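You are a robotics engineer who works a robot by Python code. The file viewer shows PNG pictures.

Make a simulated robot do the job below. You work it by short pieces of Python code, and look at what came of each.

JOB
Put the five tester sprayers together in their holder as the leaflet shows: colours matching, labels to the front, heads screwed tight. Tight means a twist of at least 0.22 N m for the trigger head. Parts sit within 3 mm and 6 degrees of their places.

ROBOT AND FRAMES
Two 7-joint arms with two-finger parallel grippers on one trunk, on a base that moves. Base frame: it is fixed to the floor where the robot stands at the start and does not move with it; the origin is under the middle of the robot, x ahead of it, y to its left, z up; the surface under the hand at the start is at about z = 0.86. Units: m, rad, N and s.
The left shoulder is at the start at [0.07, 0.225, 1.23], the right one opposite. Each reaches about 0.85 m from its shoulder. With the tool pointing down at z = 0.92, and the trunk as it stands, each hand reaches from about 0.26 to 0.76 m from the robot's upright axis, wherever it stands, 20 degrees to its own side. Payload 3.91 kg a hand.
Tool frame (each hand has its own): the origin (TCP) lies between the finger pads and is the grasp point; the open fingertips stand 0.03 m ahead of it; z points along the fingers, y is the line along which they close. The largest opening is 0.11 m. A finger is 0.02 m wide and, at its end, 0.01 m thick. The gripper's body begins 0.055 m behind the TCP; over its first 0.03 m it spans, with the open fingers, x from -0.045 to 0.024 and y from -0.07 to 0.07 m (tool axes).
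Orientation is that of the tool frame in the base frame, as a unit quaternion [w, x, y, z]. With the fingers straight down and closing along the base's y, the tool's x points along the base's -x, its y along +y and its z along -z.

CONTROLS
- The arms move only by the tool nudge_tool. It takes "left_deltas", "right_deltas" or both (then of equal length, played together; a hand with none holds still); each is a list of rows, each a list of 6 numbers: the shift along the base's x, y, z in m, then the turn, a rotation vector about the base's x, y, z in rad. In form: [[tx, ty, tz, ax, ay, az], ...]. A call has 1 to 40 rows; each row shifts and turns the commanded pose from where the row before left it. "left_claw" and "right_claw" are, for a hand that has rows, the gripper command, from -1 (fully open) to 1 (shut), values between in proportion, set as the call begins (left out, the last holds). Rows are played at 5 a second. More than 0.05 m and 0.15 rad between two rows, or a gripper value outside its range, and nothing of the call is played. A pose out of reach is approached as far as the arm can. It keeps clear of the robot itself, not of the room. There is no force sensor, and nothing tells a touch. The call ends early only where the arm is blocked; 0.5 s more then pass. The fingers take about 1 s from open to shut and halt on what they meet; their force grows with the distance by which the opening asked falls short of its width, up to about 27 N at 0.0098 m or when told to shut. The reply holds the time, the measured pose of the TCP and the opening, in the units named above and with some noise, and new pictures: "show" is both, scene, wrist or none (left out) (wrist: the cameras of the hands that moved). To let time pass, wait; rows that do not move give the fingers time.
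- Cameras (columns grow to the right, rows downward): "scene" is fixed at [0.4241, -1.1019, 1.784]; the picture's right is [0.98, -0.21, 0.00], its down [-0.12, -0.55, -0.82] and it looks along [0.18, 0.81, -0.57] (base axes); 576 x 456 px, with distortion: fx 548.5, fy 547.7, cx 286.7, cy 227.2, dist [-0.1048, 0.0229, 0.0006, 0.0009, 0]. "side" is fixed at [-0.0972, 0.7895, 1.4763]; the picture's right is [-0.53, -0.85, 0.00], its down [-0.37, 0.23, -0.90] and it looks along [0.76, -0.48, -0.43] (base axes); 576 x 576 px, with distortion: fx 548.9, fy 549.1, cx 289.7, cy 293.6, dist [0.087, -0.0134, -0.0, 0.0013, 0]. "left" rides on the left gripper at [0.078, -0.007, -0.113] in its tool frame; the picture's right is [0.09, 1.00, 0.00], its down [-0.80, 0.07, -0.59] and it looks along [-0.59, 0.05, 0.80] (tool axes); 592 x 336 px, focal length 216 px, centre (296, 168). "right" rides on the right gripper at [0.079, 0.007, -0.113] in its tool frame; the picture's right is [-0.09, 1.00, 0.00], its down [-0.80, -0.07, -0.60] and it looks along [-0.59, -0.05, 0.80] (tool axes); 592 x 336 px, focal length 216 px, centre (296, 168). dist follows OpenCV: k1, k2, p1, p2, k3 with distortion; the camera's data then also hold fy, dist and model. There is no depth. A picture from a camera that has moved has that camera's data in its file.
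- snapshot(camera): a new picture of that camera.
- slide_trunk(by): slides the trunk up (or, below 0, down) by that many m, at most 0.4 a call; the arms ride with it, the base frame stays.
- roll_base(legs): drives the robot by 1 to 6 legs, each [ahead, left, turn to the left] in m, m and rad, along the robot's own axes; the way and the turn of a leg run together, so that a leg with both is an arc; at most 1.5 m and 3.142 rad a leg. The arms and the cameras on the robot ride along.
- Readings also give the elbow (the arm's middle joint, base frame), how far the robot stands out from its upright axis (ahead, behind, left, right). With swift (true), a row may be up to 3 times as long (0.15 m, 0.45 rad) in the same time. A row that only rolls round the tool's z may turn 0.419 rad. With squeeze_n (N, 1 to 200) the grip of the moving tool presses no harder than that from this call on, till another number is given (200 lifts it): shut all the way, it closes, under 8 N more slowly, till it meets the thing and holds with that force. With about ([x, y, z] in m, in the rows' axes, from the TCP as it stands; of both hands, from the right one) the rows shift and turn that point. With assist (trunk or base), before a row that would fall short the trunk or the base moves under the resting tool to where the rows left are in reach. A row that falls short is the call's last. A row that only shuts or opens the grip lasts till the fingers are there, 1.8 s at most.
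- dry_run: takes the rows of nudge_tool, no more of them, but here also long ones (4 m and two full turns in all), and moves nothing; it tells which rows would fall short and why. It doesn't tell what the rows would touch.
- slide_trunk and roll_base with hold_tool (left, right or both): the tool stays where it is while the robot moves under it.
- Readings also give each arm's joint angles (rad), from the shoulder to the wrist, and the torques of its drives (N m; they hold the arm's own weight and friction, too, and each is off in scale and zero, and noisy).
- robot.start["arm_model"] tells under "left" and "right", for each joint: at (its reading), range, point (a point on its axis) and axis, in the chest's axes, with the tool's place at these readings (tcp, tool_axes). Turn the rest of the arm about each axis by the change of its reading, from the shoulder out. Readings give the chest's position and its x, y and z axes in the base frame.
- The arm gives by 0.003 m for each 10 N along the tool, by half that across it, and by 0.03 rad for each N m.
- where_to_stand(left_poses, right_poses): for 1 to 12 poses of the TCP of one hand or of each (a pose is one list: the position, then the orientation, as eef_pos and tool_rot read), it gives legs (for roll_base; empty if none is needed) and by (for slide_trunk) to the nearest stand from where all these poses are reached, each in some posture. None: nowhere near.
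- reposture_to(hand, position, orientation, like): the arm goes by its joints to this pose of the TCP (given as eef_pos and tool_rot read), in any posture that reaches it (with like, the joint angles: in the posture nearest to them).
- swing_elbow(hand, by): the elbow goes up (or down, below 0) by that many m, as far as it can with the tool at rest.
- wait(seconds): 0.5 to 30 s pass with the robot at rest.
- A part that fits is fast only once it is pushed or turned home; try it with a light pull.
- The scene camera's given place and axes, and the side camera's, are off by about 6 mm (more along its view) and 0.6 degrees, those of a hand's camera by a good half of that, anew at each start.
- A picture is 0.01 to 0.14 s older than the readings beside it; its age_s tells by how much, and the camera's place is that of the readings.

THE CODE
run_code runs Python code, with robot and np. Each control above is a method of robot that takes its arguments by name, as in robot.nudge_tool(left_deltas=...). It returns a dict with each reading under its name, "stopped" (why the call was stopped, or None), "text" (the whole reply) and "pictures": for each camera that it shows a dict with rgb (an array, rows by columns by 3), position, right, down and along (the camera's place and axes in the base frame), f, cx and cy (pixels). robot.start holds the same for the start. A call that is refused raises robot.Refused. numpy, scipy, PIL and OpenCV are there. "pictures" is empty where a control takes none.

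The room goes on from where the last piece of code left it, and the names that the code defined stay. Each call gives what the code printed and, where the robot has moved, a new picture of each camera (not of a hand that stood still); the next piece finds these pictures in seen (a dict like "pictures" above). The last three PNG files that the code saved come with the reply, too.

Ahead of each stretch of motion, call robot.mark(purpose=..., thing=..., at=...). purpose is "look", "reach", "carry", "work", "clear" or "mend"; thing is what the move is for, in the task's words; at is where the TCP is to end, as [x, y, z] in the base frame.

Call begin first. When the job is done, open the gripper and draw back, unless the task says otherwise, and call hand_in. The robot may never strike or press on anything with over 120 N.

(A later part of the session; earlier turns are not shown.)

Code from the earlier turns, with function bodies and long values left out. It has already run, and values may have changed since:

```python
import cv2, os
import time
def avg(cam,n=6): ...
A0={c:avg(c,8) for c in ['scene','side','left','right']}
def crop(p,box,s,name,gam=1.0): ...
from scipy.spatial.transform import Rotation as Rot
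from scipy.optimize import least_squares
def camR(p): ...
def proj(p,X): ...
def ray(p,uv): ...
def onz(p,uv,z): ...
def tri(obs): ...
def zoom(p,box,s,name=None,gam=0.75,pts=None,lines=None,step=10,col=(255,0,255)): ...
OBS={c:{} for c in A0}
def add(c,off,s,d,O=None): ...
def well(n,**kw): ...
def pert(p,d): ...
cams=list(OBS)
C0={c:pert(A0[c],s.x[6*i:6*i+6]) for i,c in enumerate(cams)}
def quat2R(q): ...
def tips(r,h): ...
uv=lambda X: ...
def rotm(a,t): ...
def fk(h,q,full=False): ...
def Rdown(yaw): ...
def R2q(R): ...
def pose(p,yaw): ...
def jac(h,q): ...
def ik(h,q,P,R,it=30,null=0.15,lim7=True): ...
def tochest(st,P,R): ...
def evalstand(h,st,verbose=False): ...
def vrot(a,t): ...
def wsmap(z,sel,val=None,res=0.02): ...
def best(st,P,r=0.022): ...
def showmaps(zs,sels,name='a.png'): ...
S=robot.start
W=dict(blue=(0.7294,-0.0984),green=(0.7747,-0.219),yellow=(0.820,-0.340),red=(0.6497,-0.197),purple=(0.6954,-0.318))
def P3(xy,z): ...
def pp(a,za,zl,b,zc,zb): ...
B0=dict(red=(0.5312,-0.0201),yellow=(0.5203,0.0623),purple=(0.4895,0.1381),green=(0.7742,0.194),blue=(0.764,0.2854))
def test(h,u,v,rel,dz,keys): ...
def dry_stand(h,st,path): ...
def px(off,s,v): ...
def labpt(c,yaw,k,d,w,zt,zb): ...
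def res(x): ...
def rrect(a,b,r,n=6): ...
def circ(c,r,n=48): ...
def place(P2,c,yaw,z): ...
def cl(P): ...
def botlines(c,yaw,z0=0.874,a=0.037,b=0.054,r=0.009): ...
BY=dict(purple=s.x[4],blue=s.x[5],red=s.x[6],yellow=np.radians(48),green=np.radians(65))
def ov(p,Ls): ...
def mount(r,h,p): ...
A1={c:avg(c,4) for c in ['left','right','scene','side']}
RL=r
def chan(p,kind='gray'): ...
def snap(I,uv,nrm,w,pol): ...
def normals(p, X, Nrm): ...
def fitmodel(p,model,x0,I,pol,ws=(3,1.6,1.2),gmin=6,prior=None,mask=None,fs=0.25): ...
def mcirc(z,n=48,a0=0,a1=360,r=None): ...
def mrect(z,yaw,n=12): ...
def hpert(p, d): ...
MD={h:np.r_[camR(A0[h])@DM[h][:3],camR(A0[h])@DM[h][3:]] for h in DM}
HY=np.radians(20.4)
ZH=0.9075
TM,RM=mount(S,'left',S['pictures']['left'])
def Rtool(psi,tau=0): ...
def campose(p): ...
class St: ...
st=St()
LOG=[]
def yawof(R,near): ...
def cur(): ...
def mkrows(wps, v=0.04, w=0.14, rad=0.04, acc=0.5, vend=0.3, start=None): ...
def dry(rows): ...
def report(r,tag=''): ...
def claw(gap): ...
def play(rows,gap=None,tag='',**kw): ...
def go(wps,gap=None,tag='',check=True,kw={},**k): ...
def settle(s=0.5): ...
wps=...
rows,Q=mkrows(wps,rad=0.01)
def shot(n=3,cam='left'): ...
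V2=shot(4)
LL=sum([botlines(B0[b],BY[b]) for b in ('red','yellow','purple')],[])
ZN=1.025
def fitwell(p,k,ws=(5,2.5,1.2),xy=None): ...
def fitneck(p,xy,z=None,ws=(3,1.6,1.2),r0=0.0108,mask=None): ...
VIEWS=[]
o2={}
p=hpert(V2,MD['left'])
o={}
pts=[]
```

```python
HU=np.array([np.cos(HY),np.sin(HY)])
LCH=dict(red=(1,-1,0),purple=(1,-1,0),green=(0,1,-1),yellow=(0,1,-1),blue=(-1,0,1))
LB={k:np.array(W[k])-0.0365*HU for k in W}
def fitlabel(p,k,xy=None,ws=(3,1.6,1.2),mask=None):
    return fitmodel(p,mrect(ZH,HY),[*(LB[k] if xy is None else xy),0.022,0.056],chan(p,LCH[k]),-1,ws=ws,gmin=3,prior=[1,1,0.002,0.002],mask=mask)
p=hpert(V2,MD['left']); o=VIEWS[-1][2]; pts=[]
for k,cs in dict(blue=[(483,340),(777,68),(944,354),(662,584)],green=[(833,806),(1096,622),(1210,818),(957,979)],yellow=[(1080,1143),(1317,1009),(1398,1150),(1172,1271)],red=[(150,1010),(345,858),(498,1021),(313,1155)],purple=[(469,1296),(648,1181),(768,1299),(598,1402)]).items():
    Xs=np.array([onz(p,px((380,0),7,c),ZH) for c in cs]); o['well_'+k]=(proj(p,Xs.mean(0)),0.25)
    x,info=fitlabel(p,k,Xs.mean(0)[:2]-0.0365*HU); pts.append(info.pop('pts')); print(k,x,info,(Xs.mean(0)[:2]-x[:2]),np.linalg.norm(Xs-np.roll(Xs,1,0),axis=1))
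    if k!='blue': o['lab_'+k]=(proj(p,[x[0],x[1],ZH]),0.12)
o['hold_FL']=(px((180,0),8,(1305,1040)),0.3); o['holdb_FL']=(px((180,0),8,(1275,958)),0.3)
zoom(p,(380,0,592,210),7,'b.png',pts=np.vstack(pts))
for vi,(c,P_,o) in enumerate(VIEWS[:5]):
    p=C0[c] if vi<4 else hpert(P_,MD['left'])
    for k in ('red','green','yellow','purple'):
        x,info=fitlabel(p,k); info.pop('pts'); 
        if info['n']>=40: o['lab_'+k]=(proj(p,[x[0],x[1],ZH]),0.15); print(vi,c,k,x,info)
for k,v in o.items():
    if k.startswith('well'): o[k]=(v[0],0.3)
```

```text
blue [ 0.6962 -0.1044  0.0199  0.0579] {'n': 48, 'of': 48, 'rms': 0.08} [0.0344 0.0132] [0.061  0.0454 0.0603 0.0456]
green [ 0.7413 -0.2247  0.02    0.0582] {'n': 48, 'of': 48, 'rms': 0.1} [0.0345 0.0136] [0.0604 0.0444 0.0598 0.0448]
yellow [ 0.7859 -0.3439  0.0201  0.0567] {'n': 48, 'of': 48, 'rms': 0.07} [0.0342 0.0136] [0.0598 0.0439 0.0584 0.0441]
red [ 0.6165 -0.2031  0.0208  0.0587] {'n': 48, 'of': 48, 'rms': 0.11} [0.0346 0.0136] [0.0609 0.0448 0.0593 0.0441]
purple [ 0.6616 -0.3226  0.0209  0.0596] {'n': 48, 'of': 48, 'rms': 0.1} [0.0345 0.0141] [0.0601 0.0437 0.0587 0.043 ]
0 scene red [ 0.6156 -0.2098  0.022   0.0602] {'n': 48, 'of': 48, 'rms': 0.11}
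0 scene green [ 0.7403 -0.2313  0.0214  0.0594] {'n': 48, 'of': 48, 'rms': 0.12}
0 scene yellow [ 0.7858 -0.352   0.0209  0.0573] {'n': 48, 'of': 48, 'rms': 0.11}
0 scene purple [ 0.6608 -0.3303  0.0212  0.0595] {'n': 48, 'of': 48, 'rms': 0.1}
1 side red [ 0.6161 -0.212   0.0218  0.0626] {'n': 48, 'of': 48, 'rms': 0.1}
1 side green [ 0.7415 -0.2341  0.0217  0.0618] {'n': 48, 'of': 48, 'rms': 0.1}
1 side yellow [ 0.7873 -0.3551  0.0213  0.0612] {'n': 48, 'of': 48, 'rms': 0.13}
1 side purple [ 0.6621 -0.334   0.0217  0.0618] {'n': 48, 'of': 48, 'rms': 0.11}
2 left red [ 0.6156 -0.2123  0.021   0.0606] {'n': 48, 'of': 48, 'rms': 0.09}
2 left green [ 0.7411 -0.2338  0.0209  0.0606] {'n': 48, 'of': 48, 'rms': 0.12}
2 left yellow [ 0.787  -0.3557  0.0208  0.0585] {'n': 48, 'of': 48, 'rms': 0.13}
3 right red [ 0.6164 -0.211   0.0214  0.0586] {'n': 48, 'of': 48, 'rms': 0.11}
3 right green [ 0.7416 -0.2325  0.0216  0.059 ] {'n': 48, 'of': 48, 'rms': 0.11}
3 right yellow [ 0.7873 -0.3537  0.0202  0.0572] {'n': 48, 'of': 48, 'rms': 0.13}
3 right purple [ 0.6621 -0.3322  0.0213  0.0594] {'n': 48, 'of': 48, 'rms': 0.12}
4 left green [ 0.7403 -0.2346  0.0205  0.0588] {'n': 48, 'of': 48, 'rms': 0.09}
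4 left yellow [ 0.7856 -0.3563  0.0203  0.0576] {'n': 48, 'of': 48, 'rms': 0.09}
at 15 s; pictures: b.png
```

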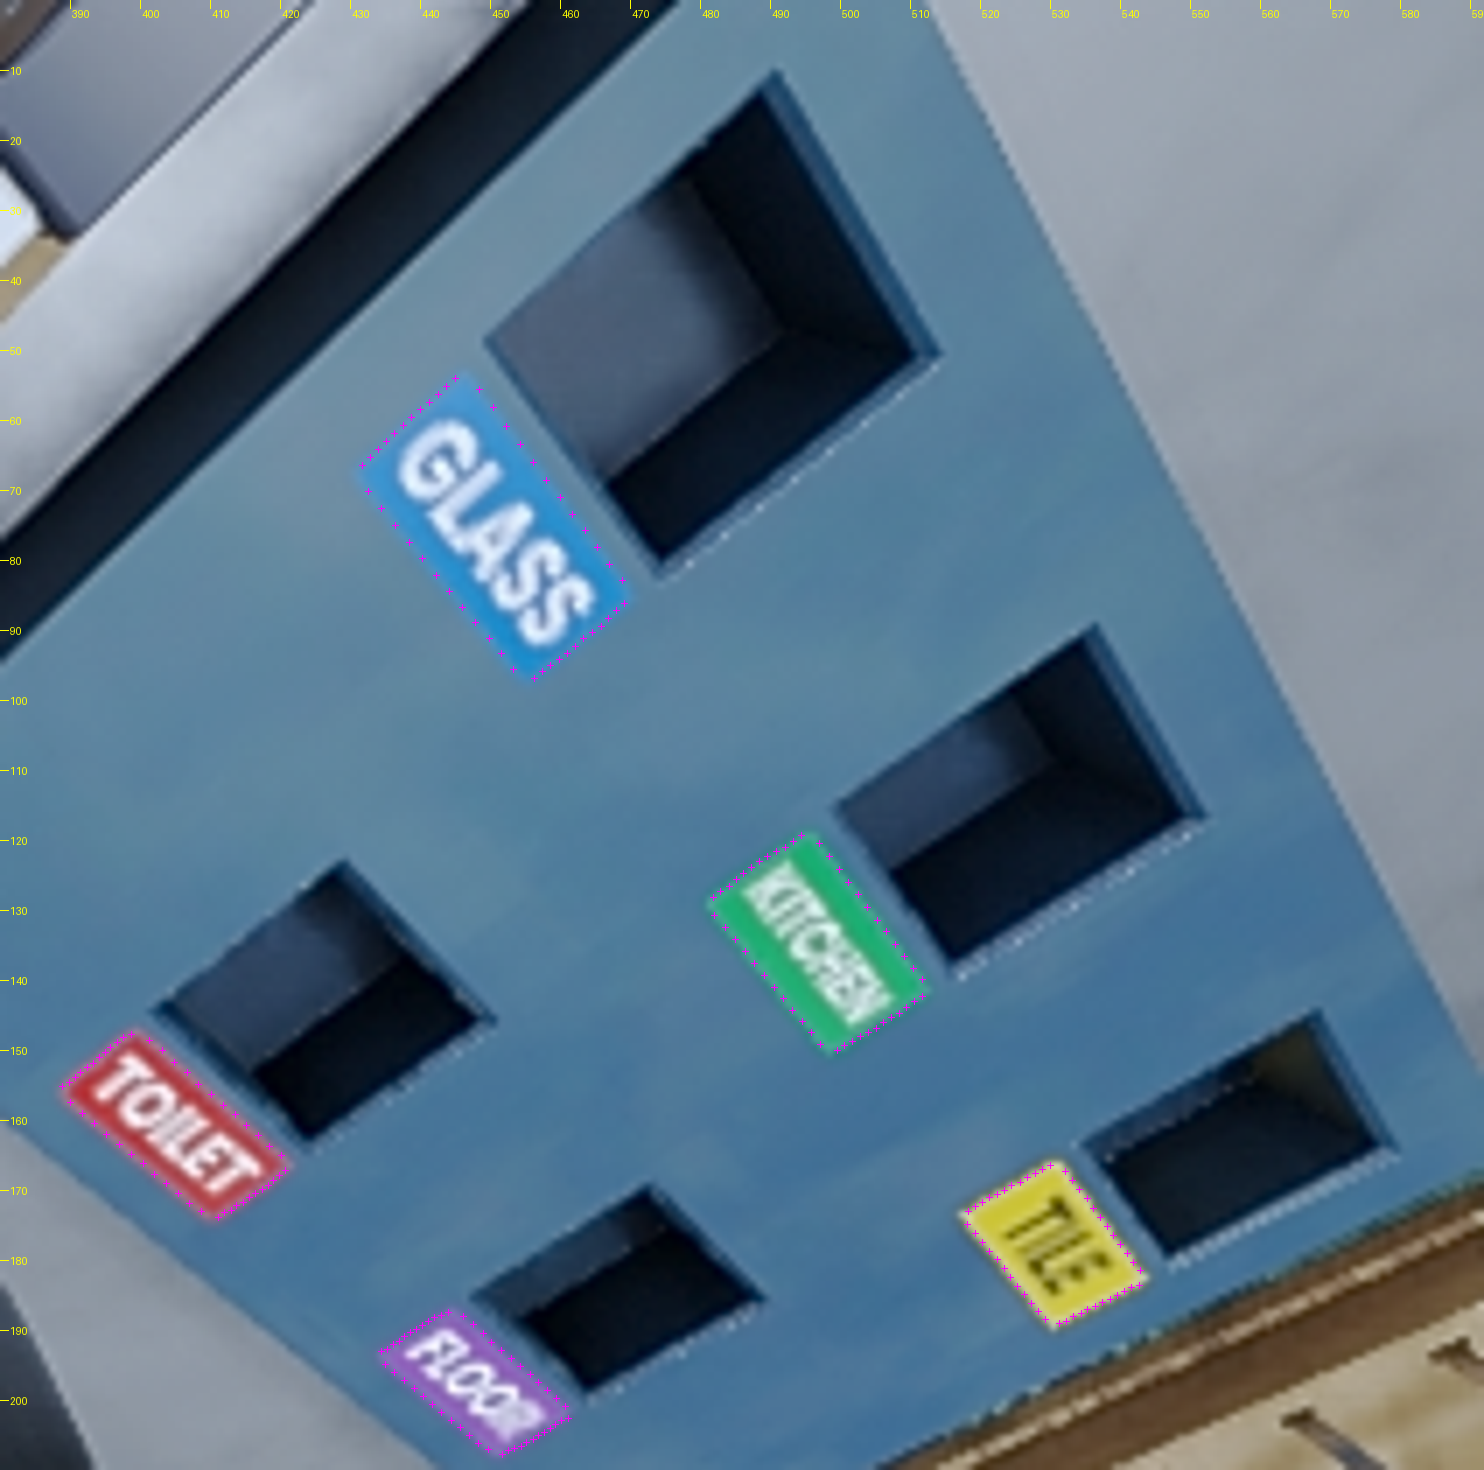

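```python
from scipy.sparse import lil_matrix
A0['left']['read']=S; A1['left']['read']=RL
def fromread(p):
    r=p['read']; R=quat2R(r['left_tool_rot']); q=dict(p); q['position']=np.array(r['left_eef_pos'])+R@TM; q['right'],q['down'],q['along']=(R@RM).T; return q
GROUPS=['neck_','well_','lab_','ring_','fl','ho','nw_']
def BA(views,useread=False,sp=0.0004,sr=0.001,verbose=True):
    cnt={}
    for c,p,o in views:
        for k in o: cnt[k]=cnt.get(k,0)+1
    names=sorted(k for k in cnt if cnt[k]>=2); ni={k:i for i,k in enumerate(names)}
    vs=[(c,fromread(p) if useread and c=='left' else p,{k:v for k,v in o.items() if k in ni}) for c,p,o in views]
    X=np.array([tri([(p,o[k][0]) for c,p,o in vs if k in o])[0] for k in names])
    nv=len(vs); off=24+6*nv
    grp=[[i for i,k in enumerate(names) if k.startswith(g) and not (g=='ho' and k.startswith('hold'))] for g in GROUPS]
    def camof(x,i):
        c,p,o=vs[i]; j=cams.index(c); return hpert(p,x[6*j:6*j+6]+(x[24+6*i:30+6*i] if c=='left' else 0))
    def res(x):
        Xs=x[off:].reshape(-1,3); r=[]
        for j,c in enumerate(cams):
            s=1 if c in('scene','side') else .55; r+=[x[6*j:6*j+3]/(0.005*s),x[6*j+3:6*j+6]/(0.007*s)]
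        r.append((x[24:off].reshape(-1,6)/np.r_[[sp]*3,[sr]*3]).ravel())
        for i,(c,p,o) in enumerate(vs):
            if o:
                e=((proj(camof(x,i),Xs[[ni[k] for k in o]])-np.array([v[0] for v in o.values()]))/np.array([v[1] for v in o.values()])[:,None]).ravel()
                r.append(np.sign(e)*np.sqrt(8*(np.sqrt(1+e*e/4)-1)))
        for g in grp:
            if g: r.append((Xs[g,2]-Xs[g,2].mean())/0.0002)
        return np.concatenate(r)
    x0=np.r_[np.zeros(off),X.ravel()]
    s=least_squares(res,x0,x_scale=1e-3,method='lm'); x=s.x
    cov=np.linalg.inv(s.jac.T@s.jac); sd=np.sqrt(np.diag(cov))
    out=dict(D={c:x[6*j:6*j+6] for j,c in enumerate(cams)},X={k:x[off+3*i:off+3*i+3] for k,i in ni.items()},cam=[camof(x,i) for i in range(nv)],dv=x[24:off].reshape(-1,6),chi=2*s.cost,dof=len(s.fun)-len(x))
    if verbose:
        print('chi2',round(out['chi'],1),'dof',out['dof']); print('left mount',out['D']['left'],'sd',sd[12:18]); print('in tool',RM@out['D']['left'][:3])
        for i,(c,p,o) in enumerate(vs):
            if o: e=proj(out['cam'][i],np.array([out['X'][k] for k in o]))-np.array([v[0] for v in o.values()]); print(i,c,len(o),'rms %.2f'%np.sqrt((e**2).mean()),out['dv'][i]*1000 if c=='left' else '')
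    return out
t=time.time(); Ba=BA(VIEWS); Bb=BA(VIEWS,True); print(time.time()-t)
for k in Ba['X']:
    if k[:4] in('neck','well','lab_','ring'): print(k,Ba['X'][k],Bb['X'][k])
```

```text
chi2 100.9 dof 209
left mount [ 0.0027 -0.0002  0.0015 -0.0059 -0.0037  0.0037] sd [0.0004 0.0011 0.0014 0.0012 0.0012 0.0012]
in tool [-0.0005  0.0027  0.0014]
0 scene 36 rms 0.17 
1 side 37 rms 0.20 
2 left 27 rms 0.20 [-0.1448  0.0225 -0.1228 -0.0252 -0.9907  0.0099]
3 right 24 rms 0.15 
4 left 15 rms 0.13 [ 0.2004  0.0281 -0.0631 -0.1049  1.1003 -0.2405]
5 left 13 rms 0.17 [ 0.0006 -0.0546  0.2186 -0.2654 -0.3602  0.4783]
chi2 98.8 dof 209
left mount [ 0.002  -0.0006  0.0009 -0.0041 -0.0044  0.0023] sd [0.0004 0.0011 0.0014 0.0012 0.0012 0.0012]
in tool [0.0002 0.002  0.0011]
0 scene 36 rms 0.16 
1 side 37 rms 0.20 
2 left 27 rms 0.22 [-0.0929 -0.0569  0.1201 -0.2855 -0.2583  0.1009]
3 right 24 rms 0.15 
4 left 15 rms 0.14 [ 0.1345  0.0996 -0.2792 -0.0535  0.8789 -0.0536]
5 left 13 rms 0.17 [ 0.0017 -0.0562  0.1781  0.0591 -0.9153  0.1067]
6.8855507373809814
lab_green [ 0.744  -0.2308  0.9057] [ 0.7432 -0.2313  0.9058]
lab_purple [ 0.6638 -0.3303  0.9056] [ 0.6633 -0.3308  0.9059]
lab_red [ 0.6182 -0.2089  0.9056] [ 0.6176 -0.2095  0.9058]
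lab_yellow [ 0.7895 -0.3523  0.9056] [ 0.7889 -0.3527  0.9059]
neck_blue [0.7678 0.2886 1.0234] [0.7665 0.2879 1.0233]
neck_green [0.778  0.197  1.0235] [0.7768 0.1964 1.0233]
neck_purple [0.4919 0.141  1.0235] [0.491  0.1401 1.0233]
neck_red [ 0.5335 -0.0173  1.0234] [ 0.5327 -0.018   1.0233]
neck_yellow [0.5228 0.065  1.0234] [0.522  0.064  1.0233]
ring_blue [0.8296 0.1369 0.8843] [0.8282 0.136  0.8842]
ring_green [0.681  0.1586 0.8844] [0.6799 0.1579 0.8843]
ring_red [0.8519 0.0563 0.8844] [0.8506 0.0557 0.8843]
ring_yellow [0.4883 0.2063 0.8844] [0.4871 0.2053 0.8843]
well_blue [ 0.7332 -0.0963  0.9048] [ 0.7322 -0.0968  0.9049]
well_green [ 0.7788 -0.2175  0.9048] [ 0.778  -0.2179  0.905 ]
well_purple [ 0.6989 -0.3165  0.9048] [ 0.6983 -0.3169  0.905 ]
well_red [ 0.6531 -0.1953  0.9047] [ 0.6524 -0.1959  0.9049]
well_yellow [ 0.8245 -0.3391  0.9048] [ 0.8239 -0.3394  0.905 ]
at 15 s; pictures: none, as the robot has not moved
```

```python
def adopt(B):
    global MD,XF,C0,W,ZH,ZN,LB,HY,HU
    MD=dict(B['D']); XF=B['X']
    W={k:XF['well_'+k][:2] for k in W}; ZH=np.mean([XF['well_'+k][2] for k in W])
    for k in W: LB[k]=XF['lab_'+k][:2] if 'lab_'+k in XF else W[k]-0.0372*HU
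    d=(XF['lab_yellow']-XF['lab_green']+XF['lab_purple']-XF['lab_red'])[:2]; HY=np.arctan2(d[1],d[0])+np.pi/2; HU=np.array([np.cos(HY),np.sin(HY)])
adopt(Ba); ZN=1.0234; ZL=0.9056; print(np.degrees(HY))
for k in B0: B0[k]=XF['neck_'+k][:2]
def cam(p,c='left'): return hpert(p,MD[c])
def toolcam():
    q={k:V2[k] for k in('f','cx','cy')}; q['position']=TM; q['right'],q['down'],q['along']=RM.T; return hpert(q,MD['left'])
TC=toolcam()
for g,a,b in ((0.1098,px((150,110),5,(313,76)),px((150,110),5,(1117,135))),(0.0604,(250.6,126.9),(338.5,134.4)),(0.1098,px((150,110),5,(333,195)),px((150,110),5,(1081,245))),(0.0604,(252,149),(333.2,157.5))):
    for z in (0.024,0.026,0.028): 
        A_,B_=onz(TC,a,z),onz(TC,b,z); print(g,z,A_,B_,'width',round(B_[1]-A_[1],4),'mid',((A_+B_)/2)[:2])
p=cam(V2); Z0=ZN-0.151
LL=sum([botlines(B0[b],BY[b],Z0,a=0.038,b=0.055) for b in ('red','yellow')],[])
zoom(p,(180,0,380,170),8,'a.png',lines=ov(p,LL))
sc=avg('side',3); ps=cam(sc,'side'); P,R=campose(V2)
def fingerbox(P,R,g,zt=0.026):
    Ls=[]
    for sy in(-1,1):
        Ls.append(np.array([P+R@np.array([x,sy*(g/2+t),zt]) for x,t in((-.01,0),(.01,0),(.01,.01),(-.01,.01),(-.01,0))]))
    return Ls
zoom(ps,(420,180,520,300),10,'b.png',lines=ov(ps,fingerbox(P,R,0.0604)))
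sc=avg('scene',3); ps=cam(sc,'scene'); zoom(ps,(190,160,270,250),12,'c.png',lines=ov(ps,fingerbox(P,R,0.0604)))
```

```text
20.57052313868361
0.1098 0.024 [ 0.0087 -0.0552  0.024 ] [0.0089 0.0569 0.024 ] width 0.1121 mid [0.0088 0.0008]
0.1098 0.026 [ 0.0077 -0.056   0.026 ] [0.0078 0.0578 0.026 ] width 0.1138 mid [0.0078 0.0009]
0.1098 0.028 [ 0.0066 -0.0567  0.028 ] [0.0068 0.0587 0.028 ] width 0.1154 mid [0.0067 0.001 ]
0.0604 0.024 [ 0.0096 -0.0294  0.024 ] [0.0089 0.0318 0.024 ] width 0.0613 mid [0.0092 0.0012]
0.0604 0.026 [ 0.0085 -0.0298  0.026 ] [0.0078 0.0324 0.026 ] width 0.0622 mid [0.0082 0.0013]
0.0604 0.028 [ 0.0075 -0.0302  0.028 ] [0.0068 0.0329 0.028 ] width 0.0631 mid [0.0072 0.0014]
0.1098 0.024 [-0.0104 -0.0551  0.024 ] [-0.01   0.057  0.024] width 0.1122 mid [-0.0102  0.001 ]
0.1098 0.026 [-0.0117 -0.0559  0.026 ] [-0.0113  0.0579  0.026 ] width 0.1138 mid [-0.0115  0.001 ]
0.1098 0.028 [-0.013  -0.0566  0.028 ] [-0.0126  0.0588  0.028 ] width 0.1155 mid [-0.0128  0.0011]
0.0604 0.024 [-0.0083 -0.0292  0.024 ] [-0.0108  0.0318  0.024 ] width 0.0609 mid [-0.0095  0.0013]
0.0604 0.026 [-0.0095 -0.0295  0.026 ] [-0.0121  0.0323  0.026 ] width 0.0618 mid [-0.0108  0.0014]
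0.0604 0.028 [-0.0108 -0.0299  0.028 ] [-0.0134  0.0328  0.028 ] width 0.0627 mid [-0.0121  0.0015]
at 15 s; pictures: a.png, b.png, c.png
```

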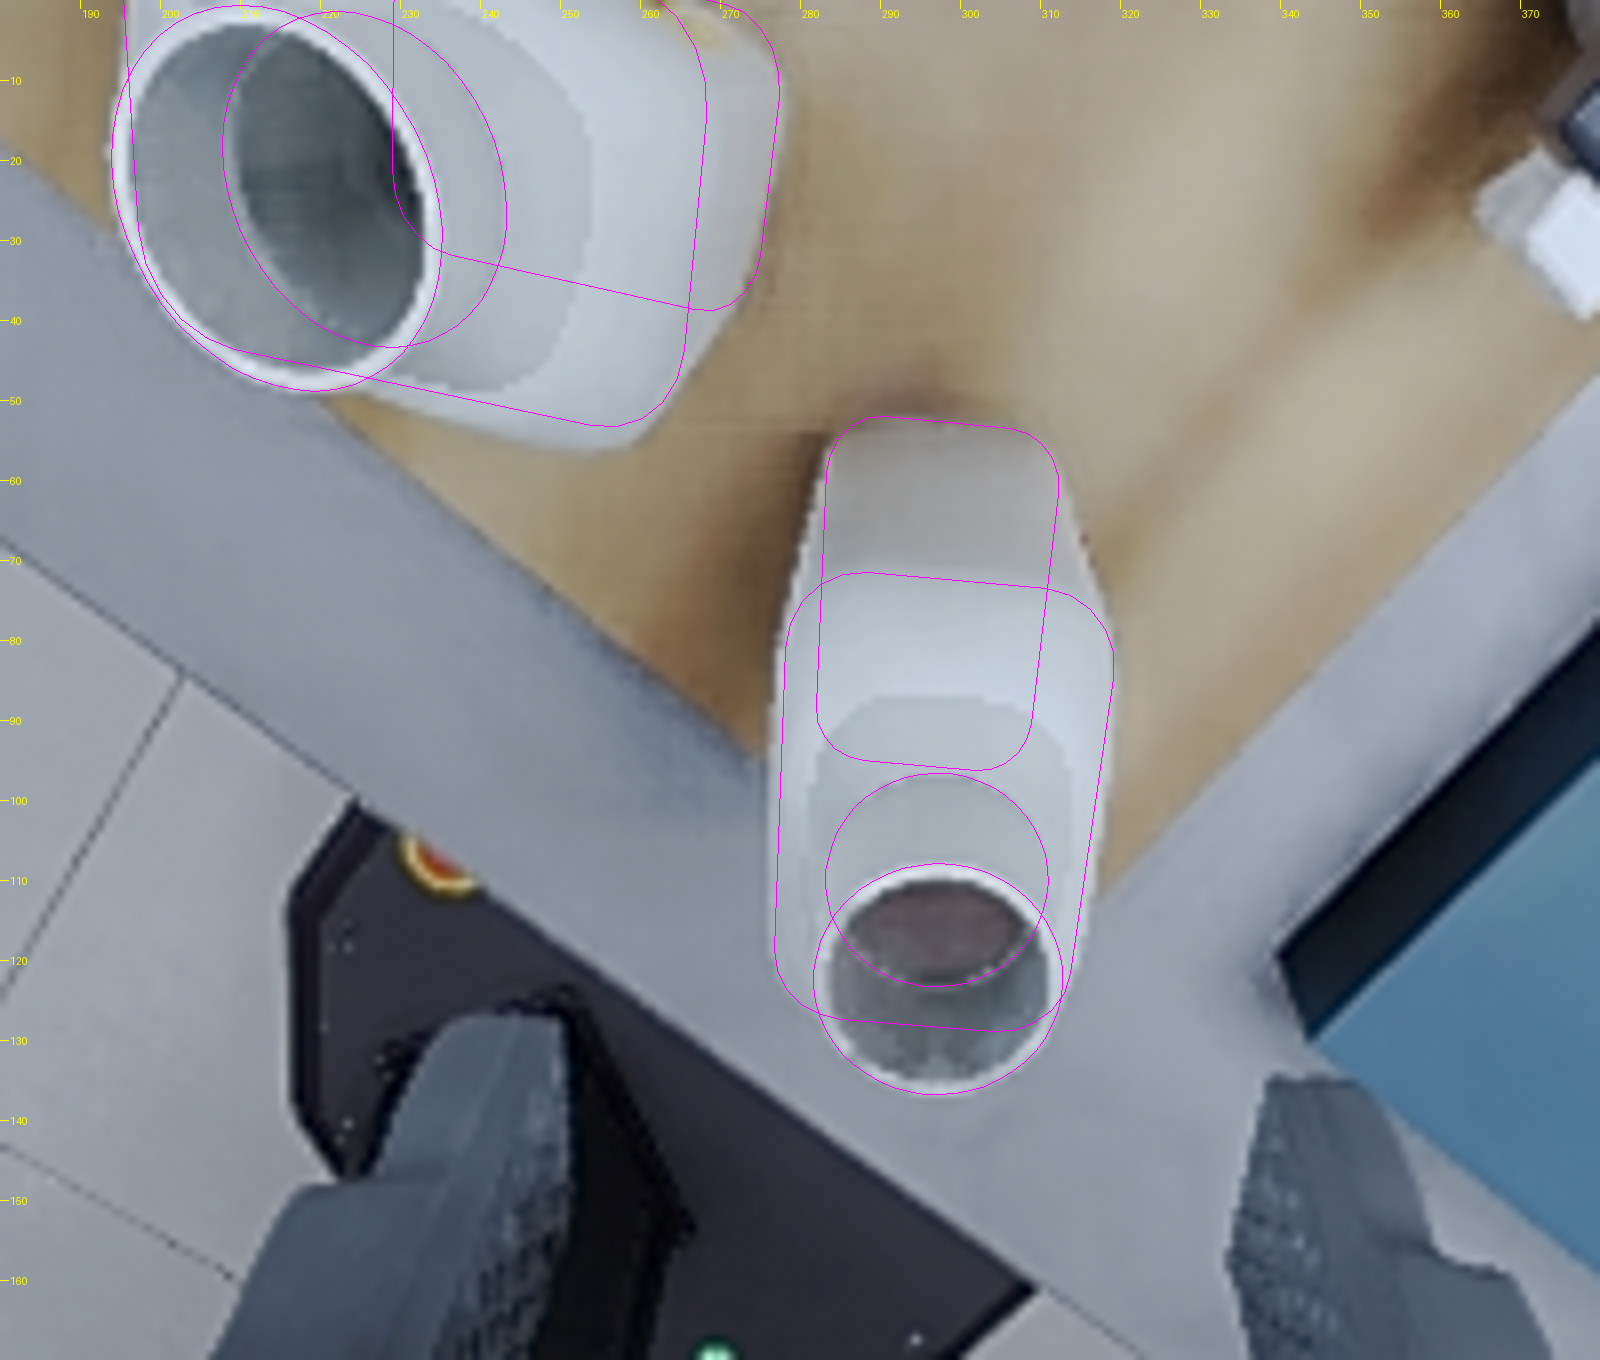

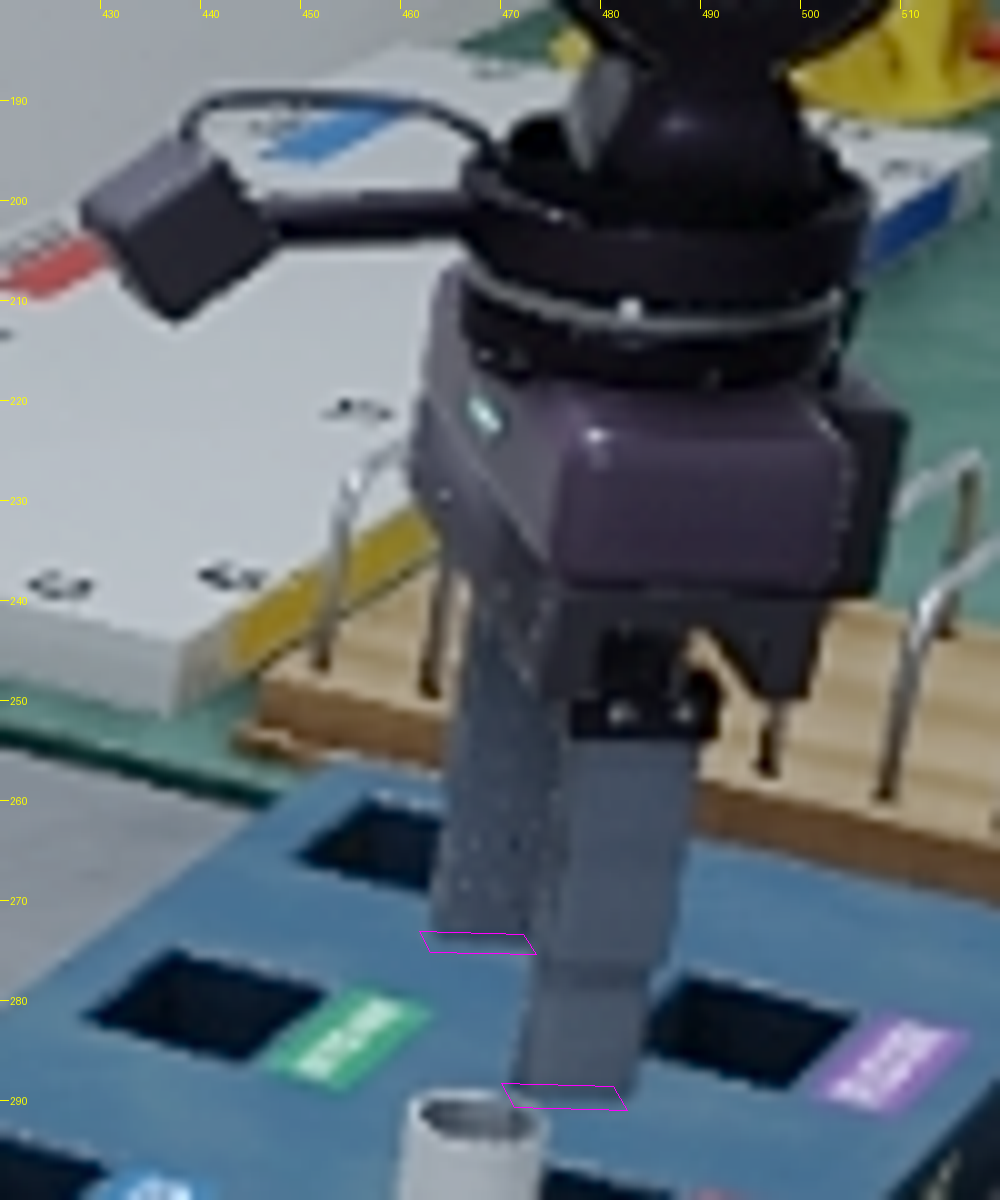

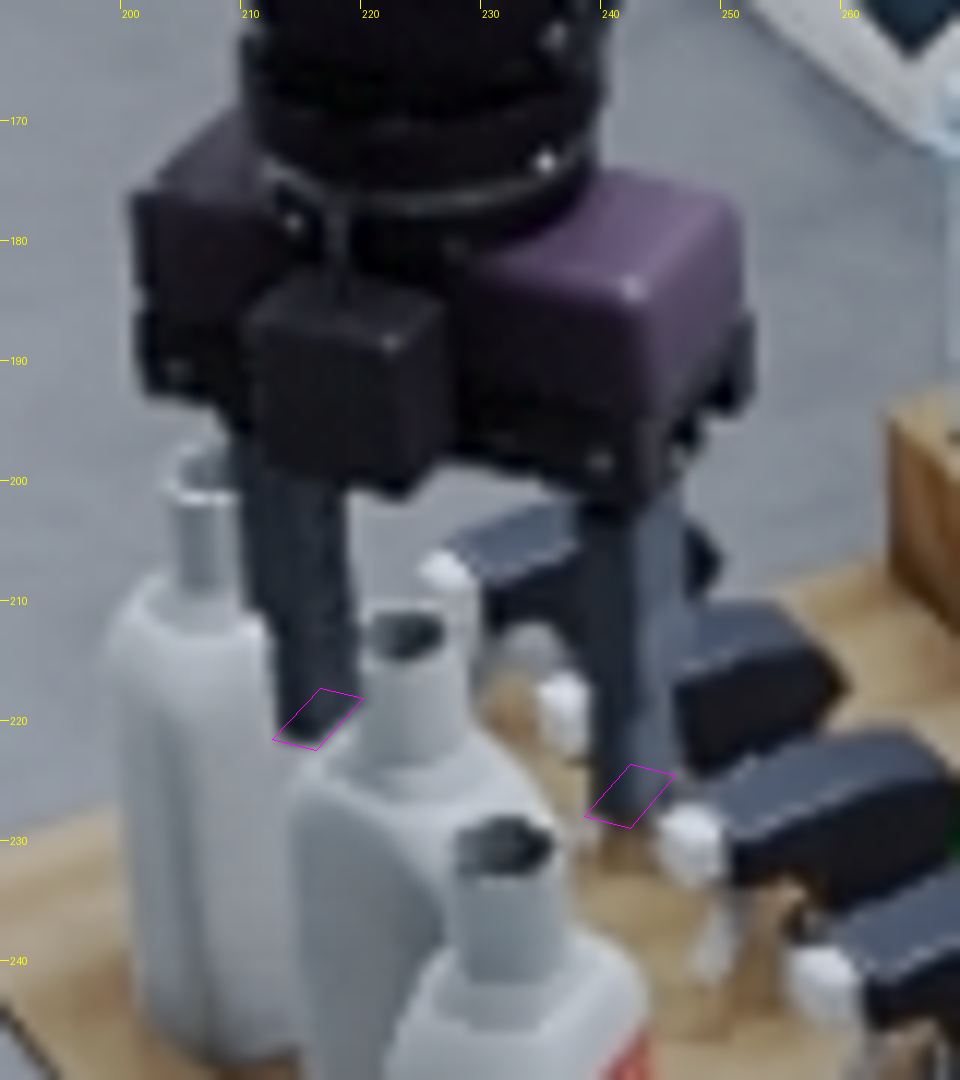

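```python
def supell(a,b,e,t):
    c,s=np.cos(t),np.sin(t); r=(np.abs(c/(a/2))**e+np.abs(s/(b/2))**e)**(-1/e); return np.c_[r*c,r*s]
def mshoulder(c,z,shape=None,n=72):
    t=np.linspace(0,2*np.pi,n,endpoint=False)
    def f(x):
        a,b,e=(x[1],x[2],x[3]*1000) if shape is None else shape
        X=place(supell(a,b,e,t),c,x[0]*100,z); T=place(supell(a,b,e,t+1e-3),c,x[0]*100,z)-X; T/=np.linalg.norm(T,axis=1)[:,None]
        return X,(T,np.c_[T[:,1],-T[:,0],0*t])
    return f
def notneck(p,c,zt):
    h=cv2.convexHull(proj(p,np.vstack([circ([c[0],c[1],zt-dz],0.0142) for dz in(0,0.026)])).astype(np.float32))
    return lambda uv:np.array([cv2.pointPolygonTest(h,(float(u),float(v)),False)<0 for u,v in uv])
pts=[];LL=[]
for V_,k in ((V2,'red'),(V2,'yellow'),(A1['left'],'green'),(A0['left'],'purple'),(A0['left'],'yellow'),(A0['left'],'red')):
    p=cam(V_); c=B0[k]
    m=mshoulder(c,ZN-0.026)
    x,info=fitmodel(p,m,[BY[k]/100,0.03,0.043,0.0035],chan(p),1,ws=(2.5,1.5,1.0),gmin=1.5,prior=[1,0.002,0.002,0.001],mask=notneck(p,c,ZN))
    pt=info.pop('pts'); print(k,np.degrees(x[0]*100),x[1:],info)
    if V_ is V2: pts.append(pt); LL.append(cl(m(x)[0]))
p=cam(V2); zoom(p,(180,0,380,170),8,'a.png',pts=np.vstack(pts),lines=ov(p,LL),gam=2.0)
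```

```text
code29:3: RuntimeWarning: divide by zero encountered in power
  c,s=np.cos(t),np.sin(t); r=(np.abs(c/(a/2))**e+np.abs(s/(b/2))**e)**(-1/e); return np.c_[r*c,r*s]
code29:3: RuntimeWarning: invalid value encountered in multiply
  c,s=np.cos(t),np.sin(t); r=(np.abs(c/(a/2))**e+np.abs(s/(b/2))**e)**(-1/e); return np.c_[r*c,r*s]
red -33.90739753018096 [0.0296 0.0413 0.0032] {'n': 34, 'of': 72, 'rms': 0.25}
yellow 45.51245416093821 [0.0296 0.0396 0.003 ] {'n': 24, 'of': 72, 'rms': 0.3}
green 69.70056688311763 [0.0259 0.0409 0.0082] {'n': 25, 'of': 72, 'rms': 0.29}
purple 116.21672316967495 [0.0341 0.0386 0.0035] {'n': 30, 'of': 72, 'rms': 0.23}
yellow 40.58535300183346 [0.0338 0.0436 0.0043] {'n': 36, 'of': 72, 'rms': 0.28}
red -34.502554870252474 [0.0376 0.0449 0.0047] {'n': 30, 'of': 72, 'rms': 0.27}
at 15 s; pictures: a.png
```

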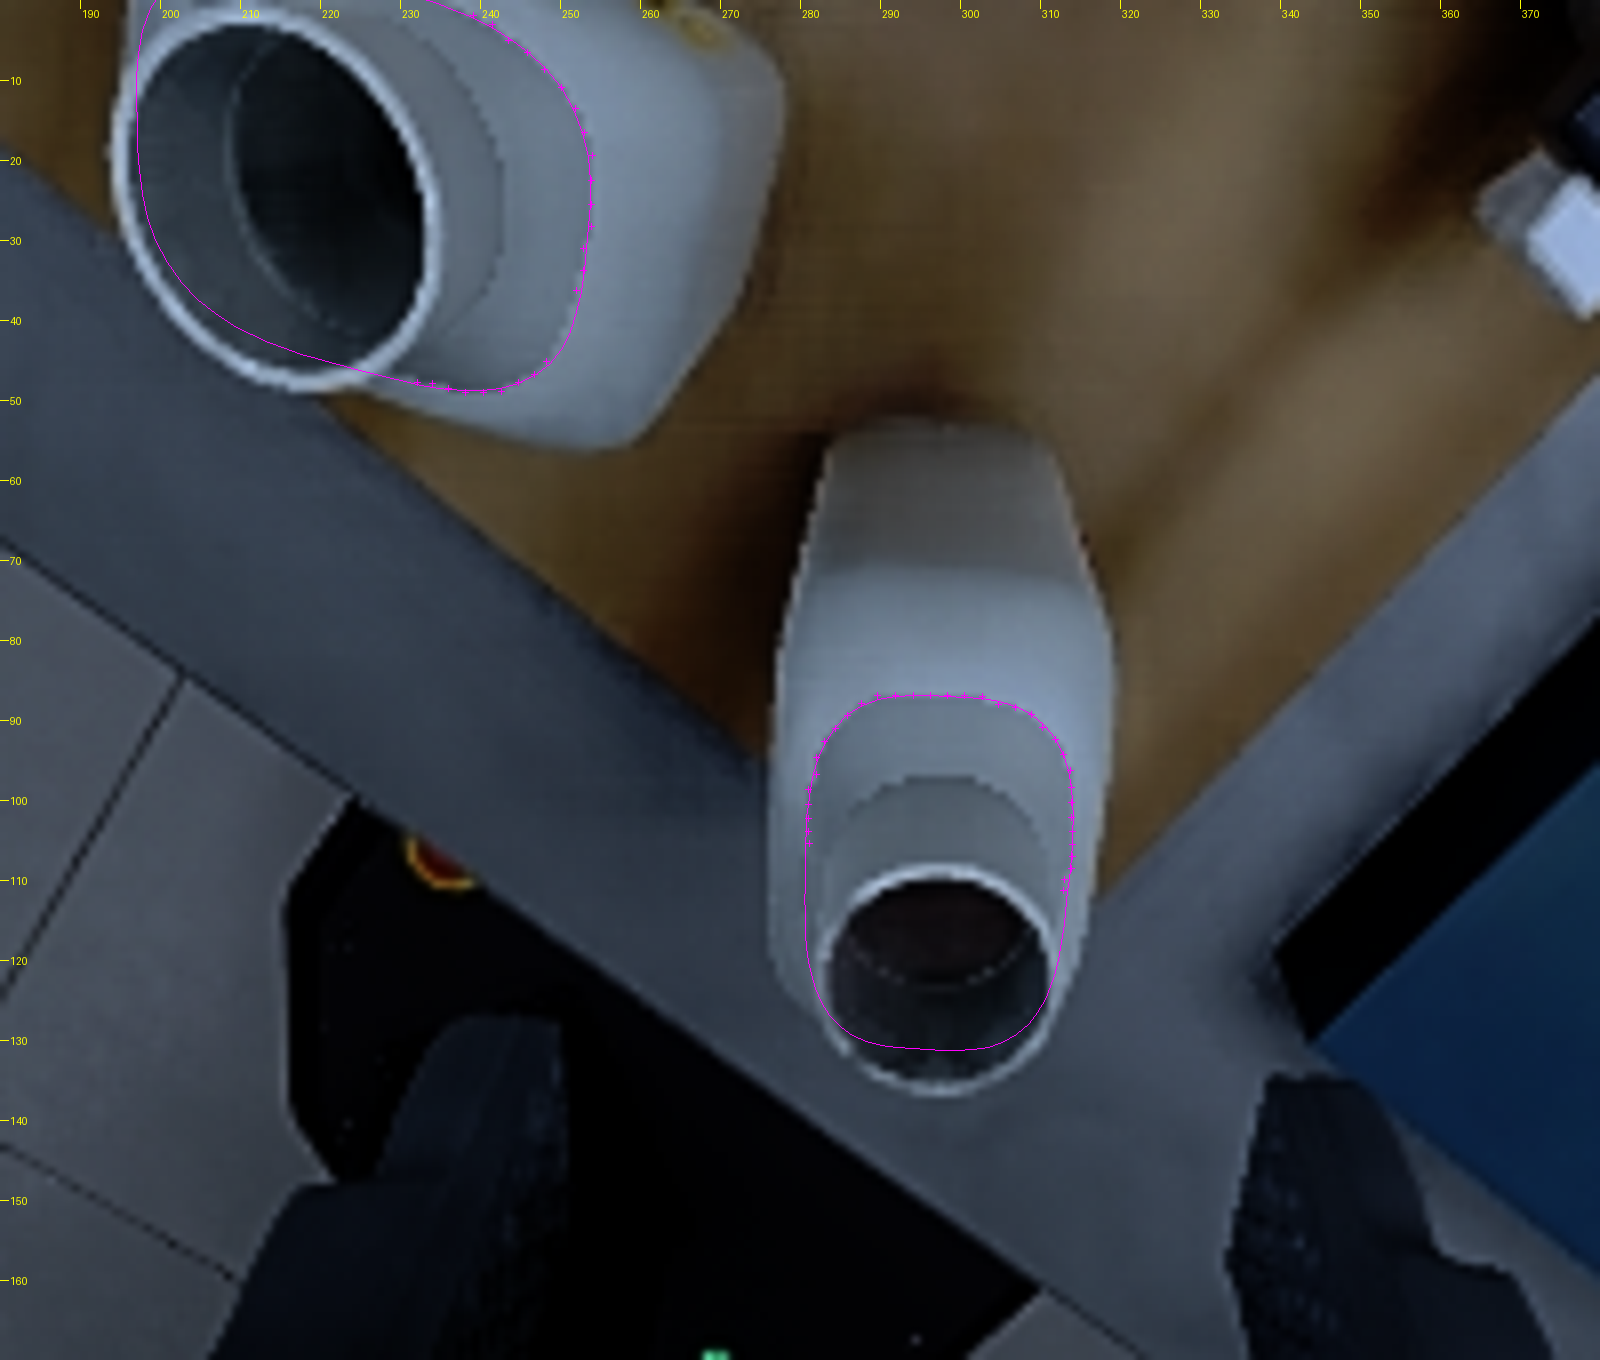

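```python
FO=np.array([-0.0003,0.001,0])
st.p=V2
def cur(): return campose(st.p)
def refresh(): st.p=robot.snapshot(camera='left')['pictures']['left']; st.p['read']=st.r
def report(r,tag=''):
    refresh(); P,R=cur(); st.psi=yawof(R,st.psi); e=Rot.from_matrix(R@Rtool(st.psi,st.tau).T).as_rotvec()
    print(f"{tag} t {r['time']} P {P} read-P {np.round((np.array(r['left_eef_pos'])-P)*1000,1)} psi {st.psi:.2f} tilt {np.round(e[:2],4)} gap {r['left_finger_gap']}\n    q {r['left_joint angles']} tq {r['left_joint torques']}",'STOP '+str(r['stopped']) if r['stopped'] else '')
    LOG.append((r,P,R))
def play(rows,gap=None,tag='',**kw):
    if gap is not None: kw['left_claw']=claw(gap)
    r=robot.nudge_tool(left_deltas=rows,**kw); st.r=r; report(r,tag)
    for k in r:
        if k not in RL and k!='pictures' and 'allow a turn' not in k: print('   ',k,':',r[k])
    return r
def shot(n=3,cam='left'):
    p=avg(cam,n); p['read']=st.r
    if cam=='left': st.p=p
    return p
def tcp_for(xy,z,psi,off=FO,tau=0):
    P=np.array([xy[0],xy[1],z])-Rtool(psi,tau)@off; return (P[0],P[1],P[2],psi,tau)
Z6=[[0.]*6]
def grip(gap,tag='grip',**kw): return play(Z6,gap,tag,**kw)
ZG=ZN-0.045
BY['red']=np.radians(-34); BY['yellow']=np.radians(45.5)
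go([tcp_for(B0['red'],1.035,-124),tcp_for(B0['red'],ZG,-124)],tag='down',v=0.025,rad=0.02)
V3=shot(2); p=cam(V3)
zoom(p,(200,40,400,220),6,'a.png',lines=ov(p,botlines(B0['red'],BY['red'],Z0,a=0.038,b=0.055)))
```

```text
down t 16.7 P [ 0.5324 -0.0184  0.9765] read-P [ 1.1 -0.7 -0.1] psi -124.11 tilt [-0.0054 -0.0018] gap 0.0604
    q [1.471, 1.557, -2.253, 2.135, -0.866, -0.386, 0.047] tq [4.64, 1.68, 5.7, 1.95, -0.04, -0.08, -0.06]
at 17 s; pictures: scene, left, side, a.png
```

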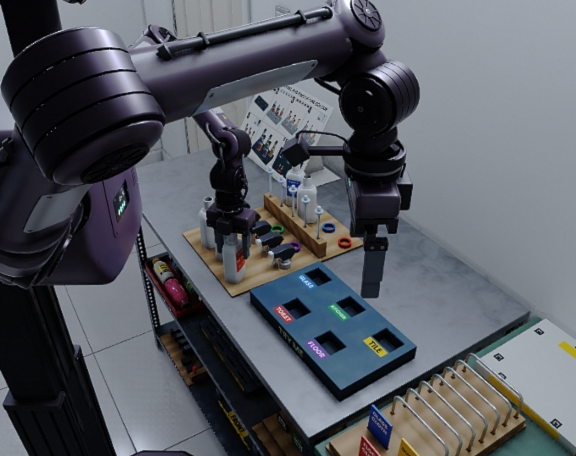

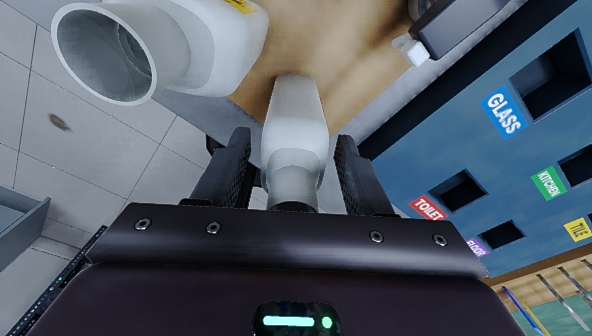

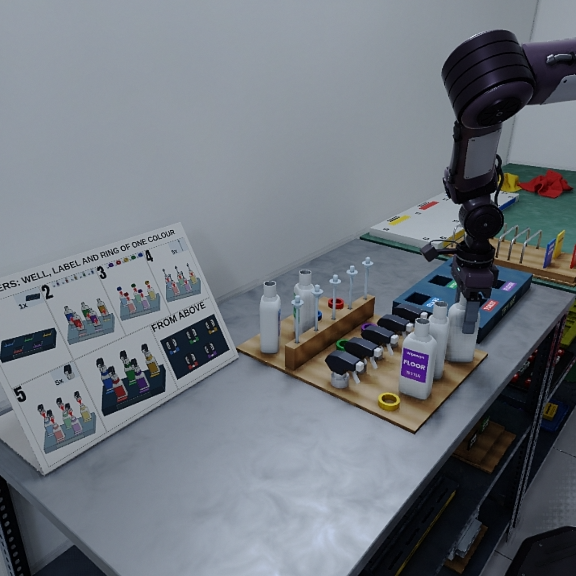

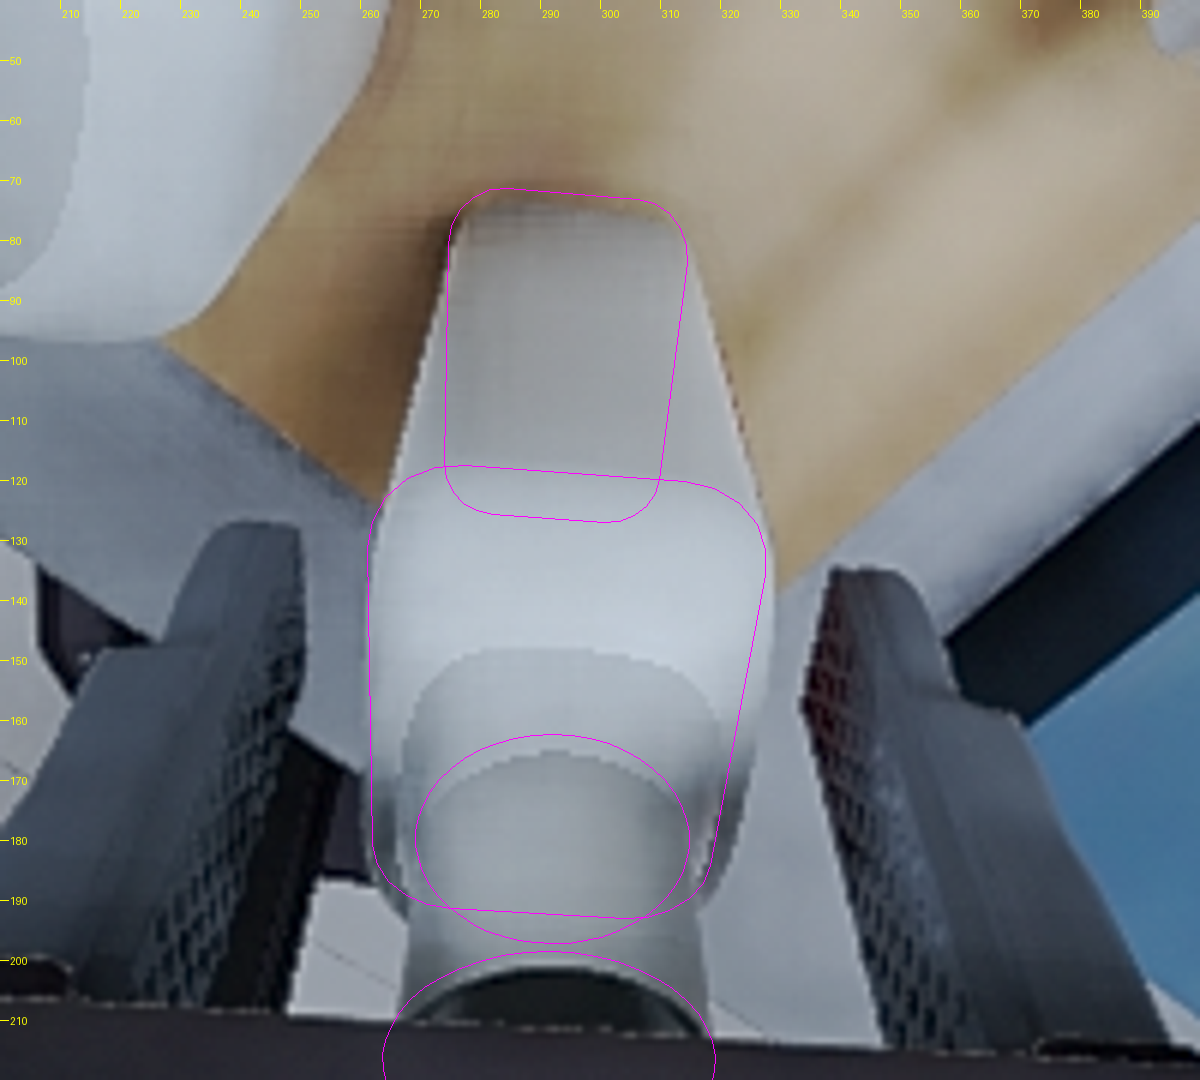

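```python
grip(0,squeeze_n=20)
V4=shot(3); Pg,Rg=cur()
zoom(cam(V4),(200,40,400,220),6,'a.png',lines=ov(cam(V4),botlines(B0['red'],BY['red'],Z0,a=0.038,b=0.055)))
HYD=np.degrees(HY)
robot.mark(purpose='carry',thing='red TOILET bottle',at=[*map(float,W['red']),float(ZG)])
psi=HYD-270
go([(Pg[0],Pg[1],1.04,-124),tcp_for(W['red'],1.04,psi),tcp_for(W['red'],1.025,psi)],tag='over well',rad=[0.018,0.012])
settle(0.5)
V5=shot(3)
zoom(cam(V5),(0,0,592,260),2.7,'b.png',step=20)
```

```text
grip t 18.4 P [ 0.5329 -0.0175  0.9768] read-P [ 0.2 -0.3 -0.4] psi -124.17 tilt [-0.0009  0.0029] gap 0.0402
    q [1.473, 1.55, -2.25, 2.133, -0.876, -0.384, 0.056] tq [4.7, 0.84, 5.94, 1.65, -0.12, 0.01, 0.04] 
over well t 22.9 P [ 0.6544 -0.197   1.0262] read-P [ 0.  -0.4 -1.2] psi -249.22 tilt [0.0023 0.0037] gap 0.0402
    q [1.545, 0.84, -2.018, 1.885, -1.131, -0.155, -1.555] tq [10.84, 0.45, 7.36, 0.38, -0.03, -0.09, -0.03] 
wait t 23.4 P [ 0.6543 -0.1959  1.0258] read-P [ 0.  -2.4 -0.3] psi -249.15 tilt [0.0019 0.0039] gap 0.0402
    q [1.543, 0.84, -2.018, 1.883, -1.129, -0.155, -1.555] tq [11.41, 0.21, 7.97, 0.36, -0.07, -0.02, 0.05]
at 23 s; pictures: scene, left, side, a.png, b.png
```

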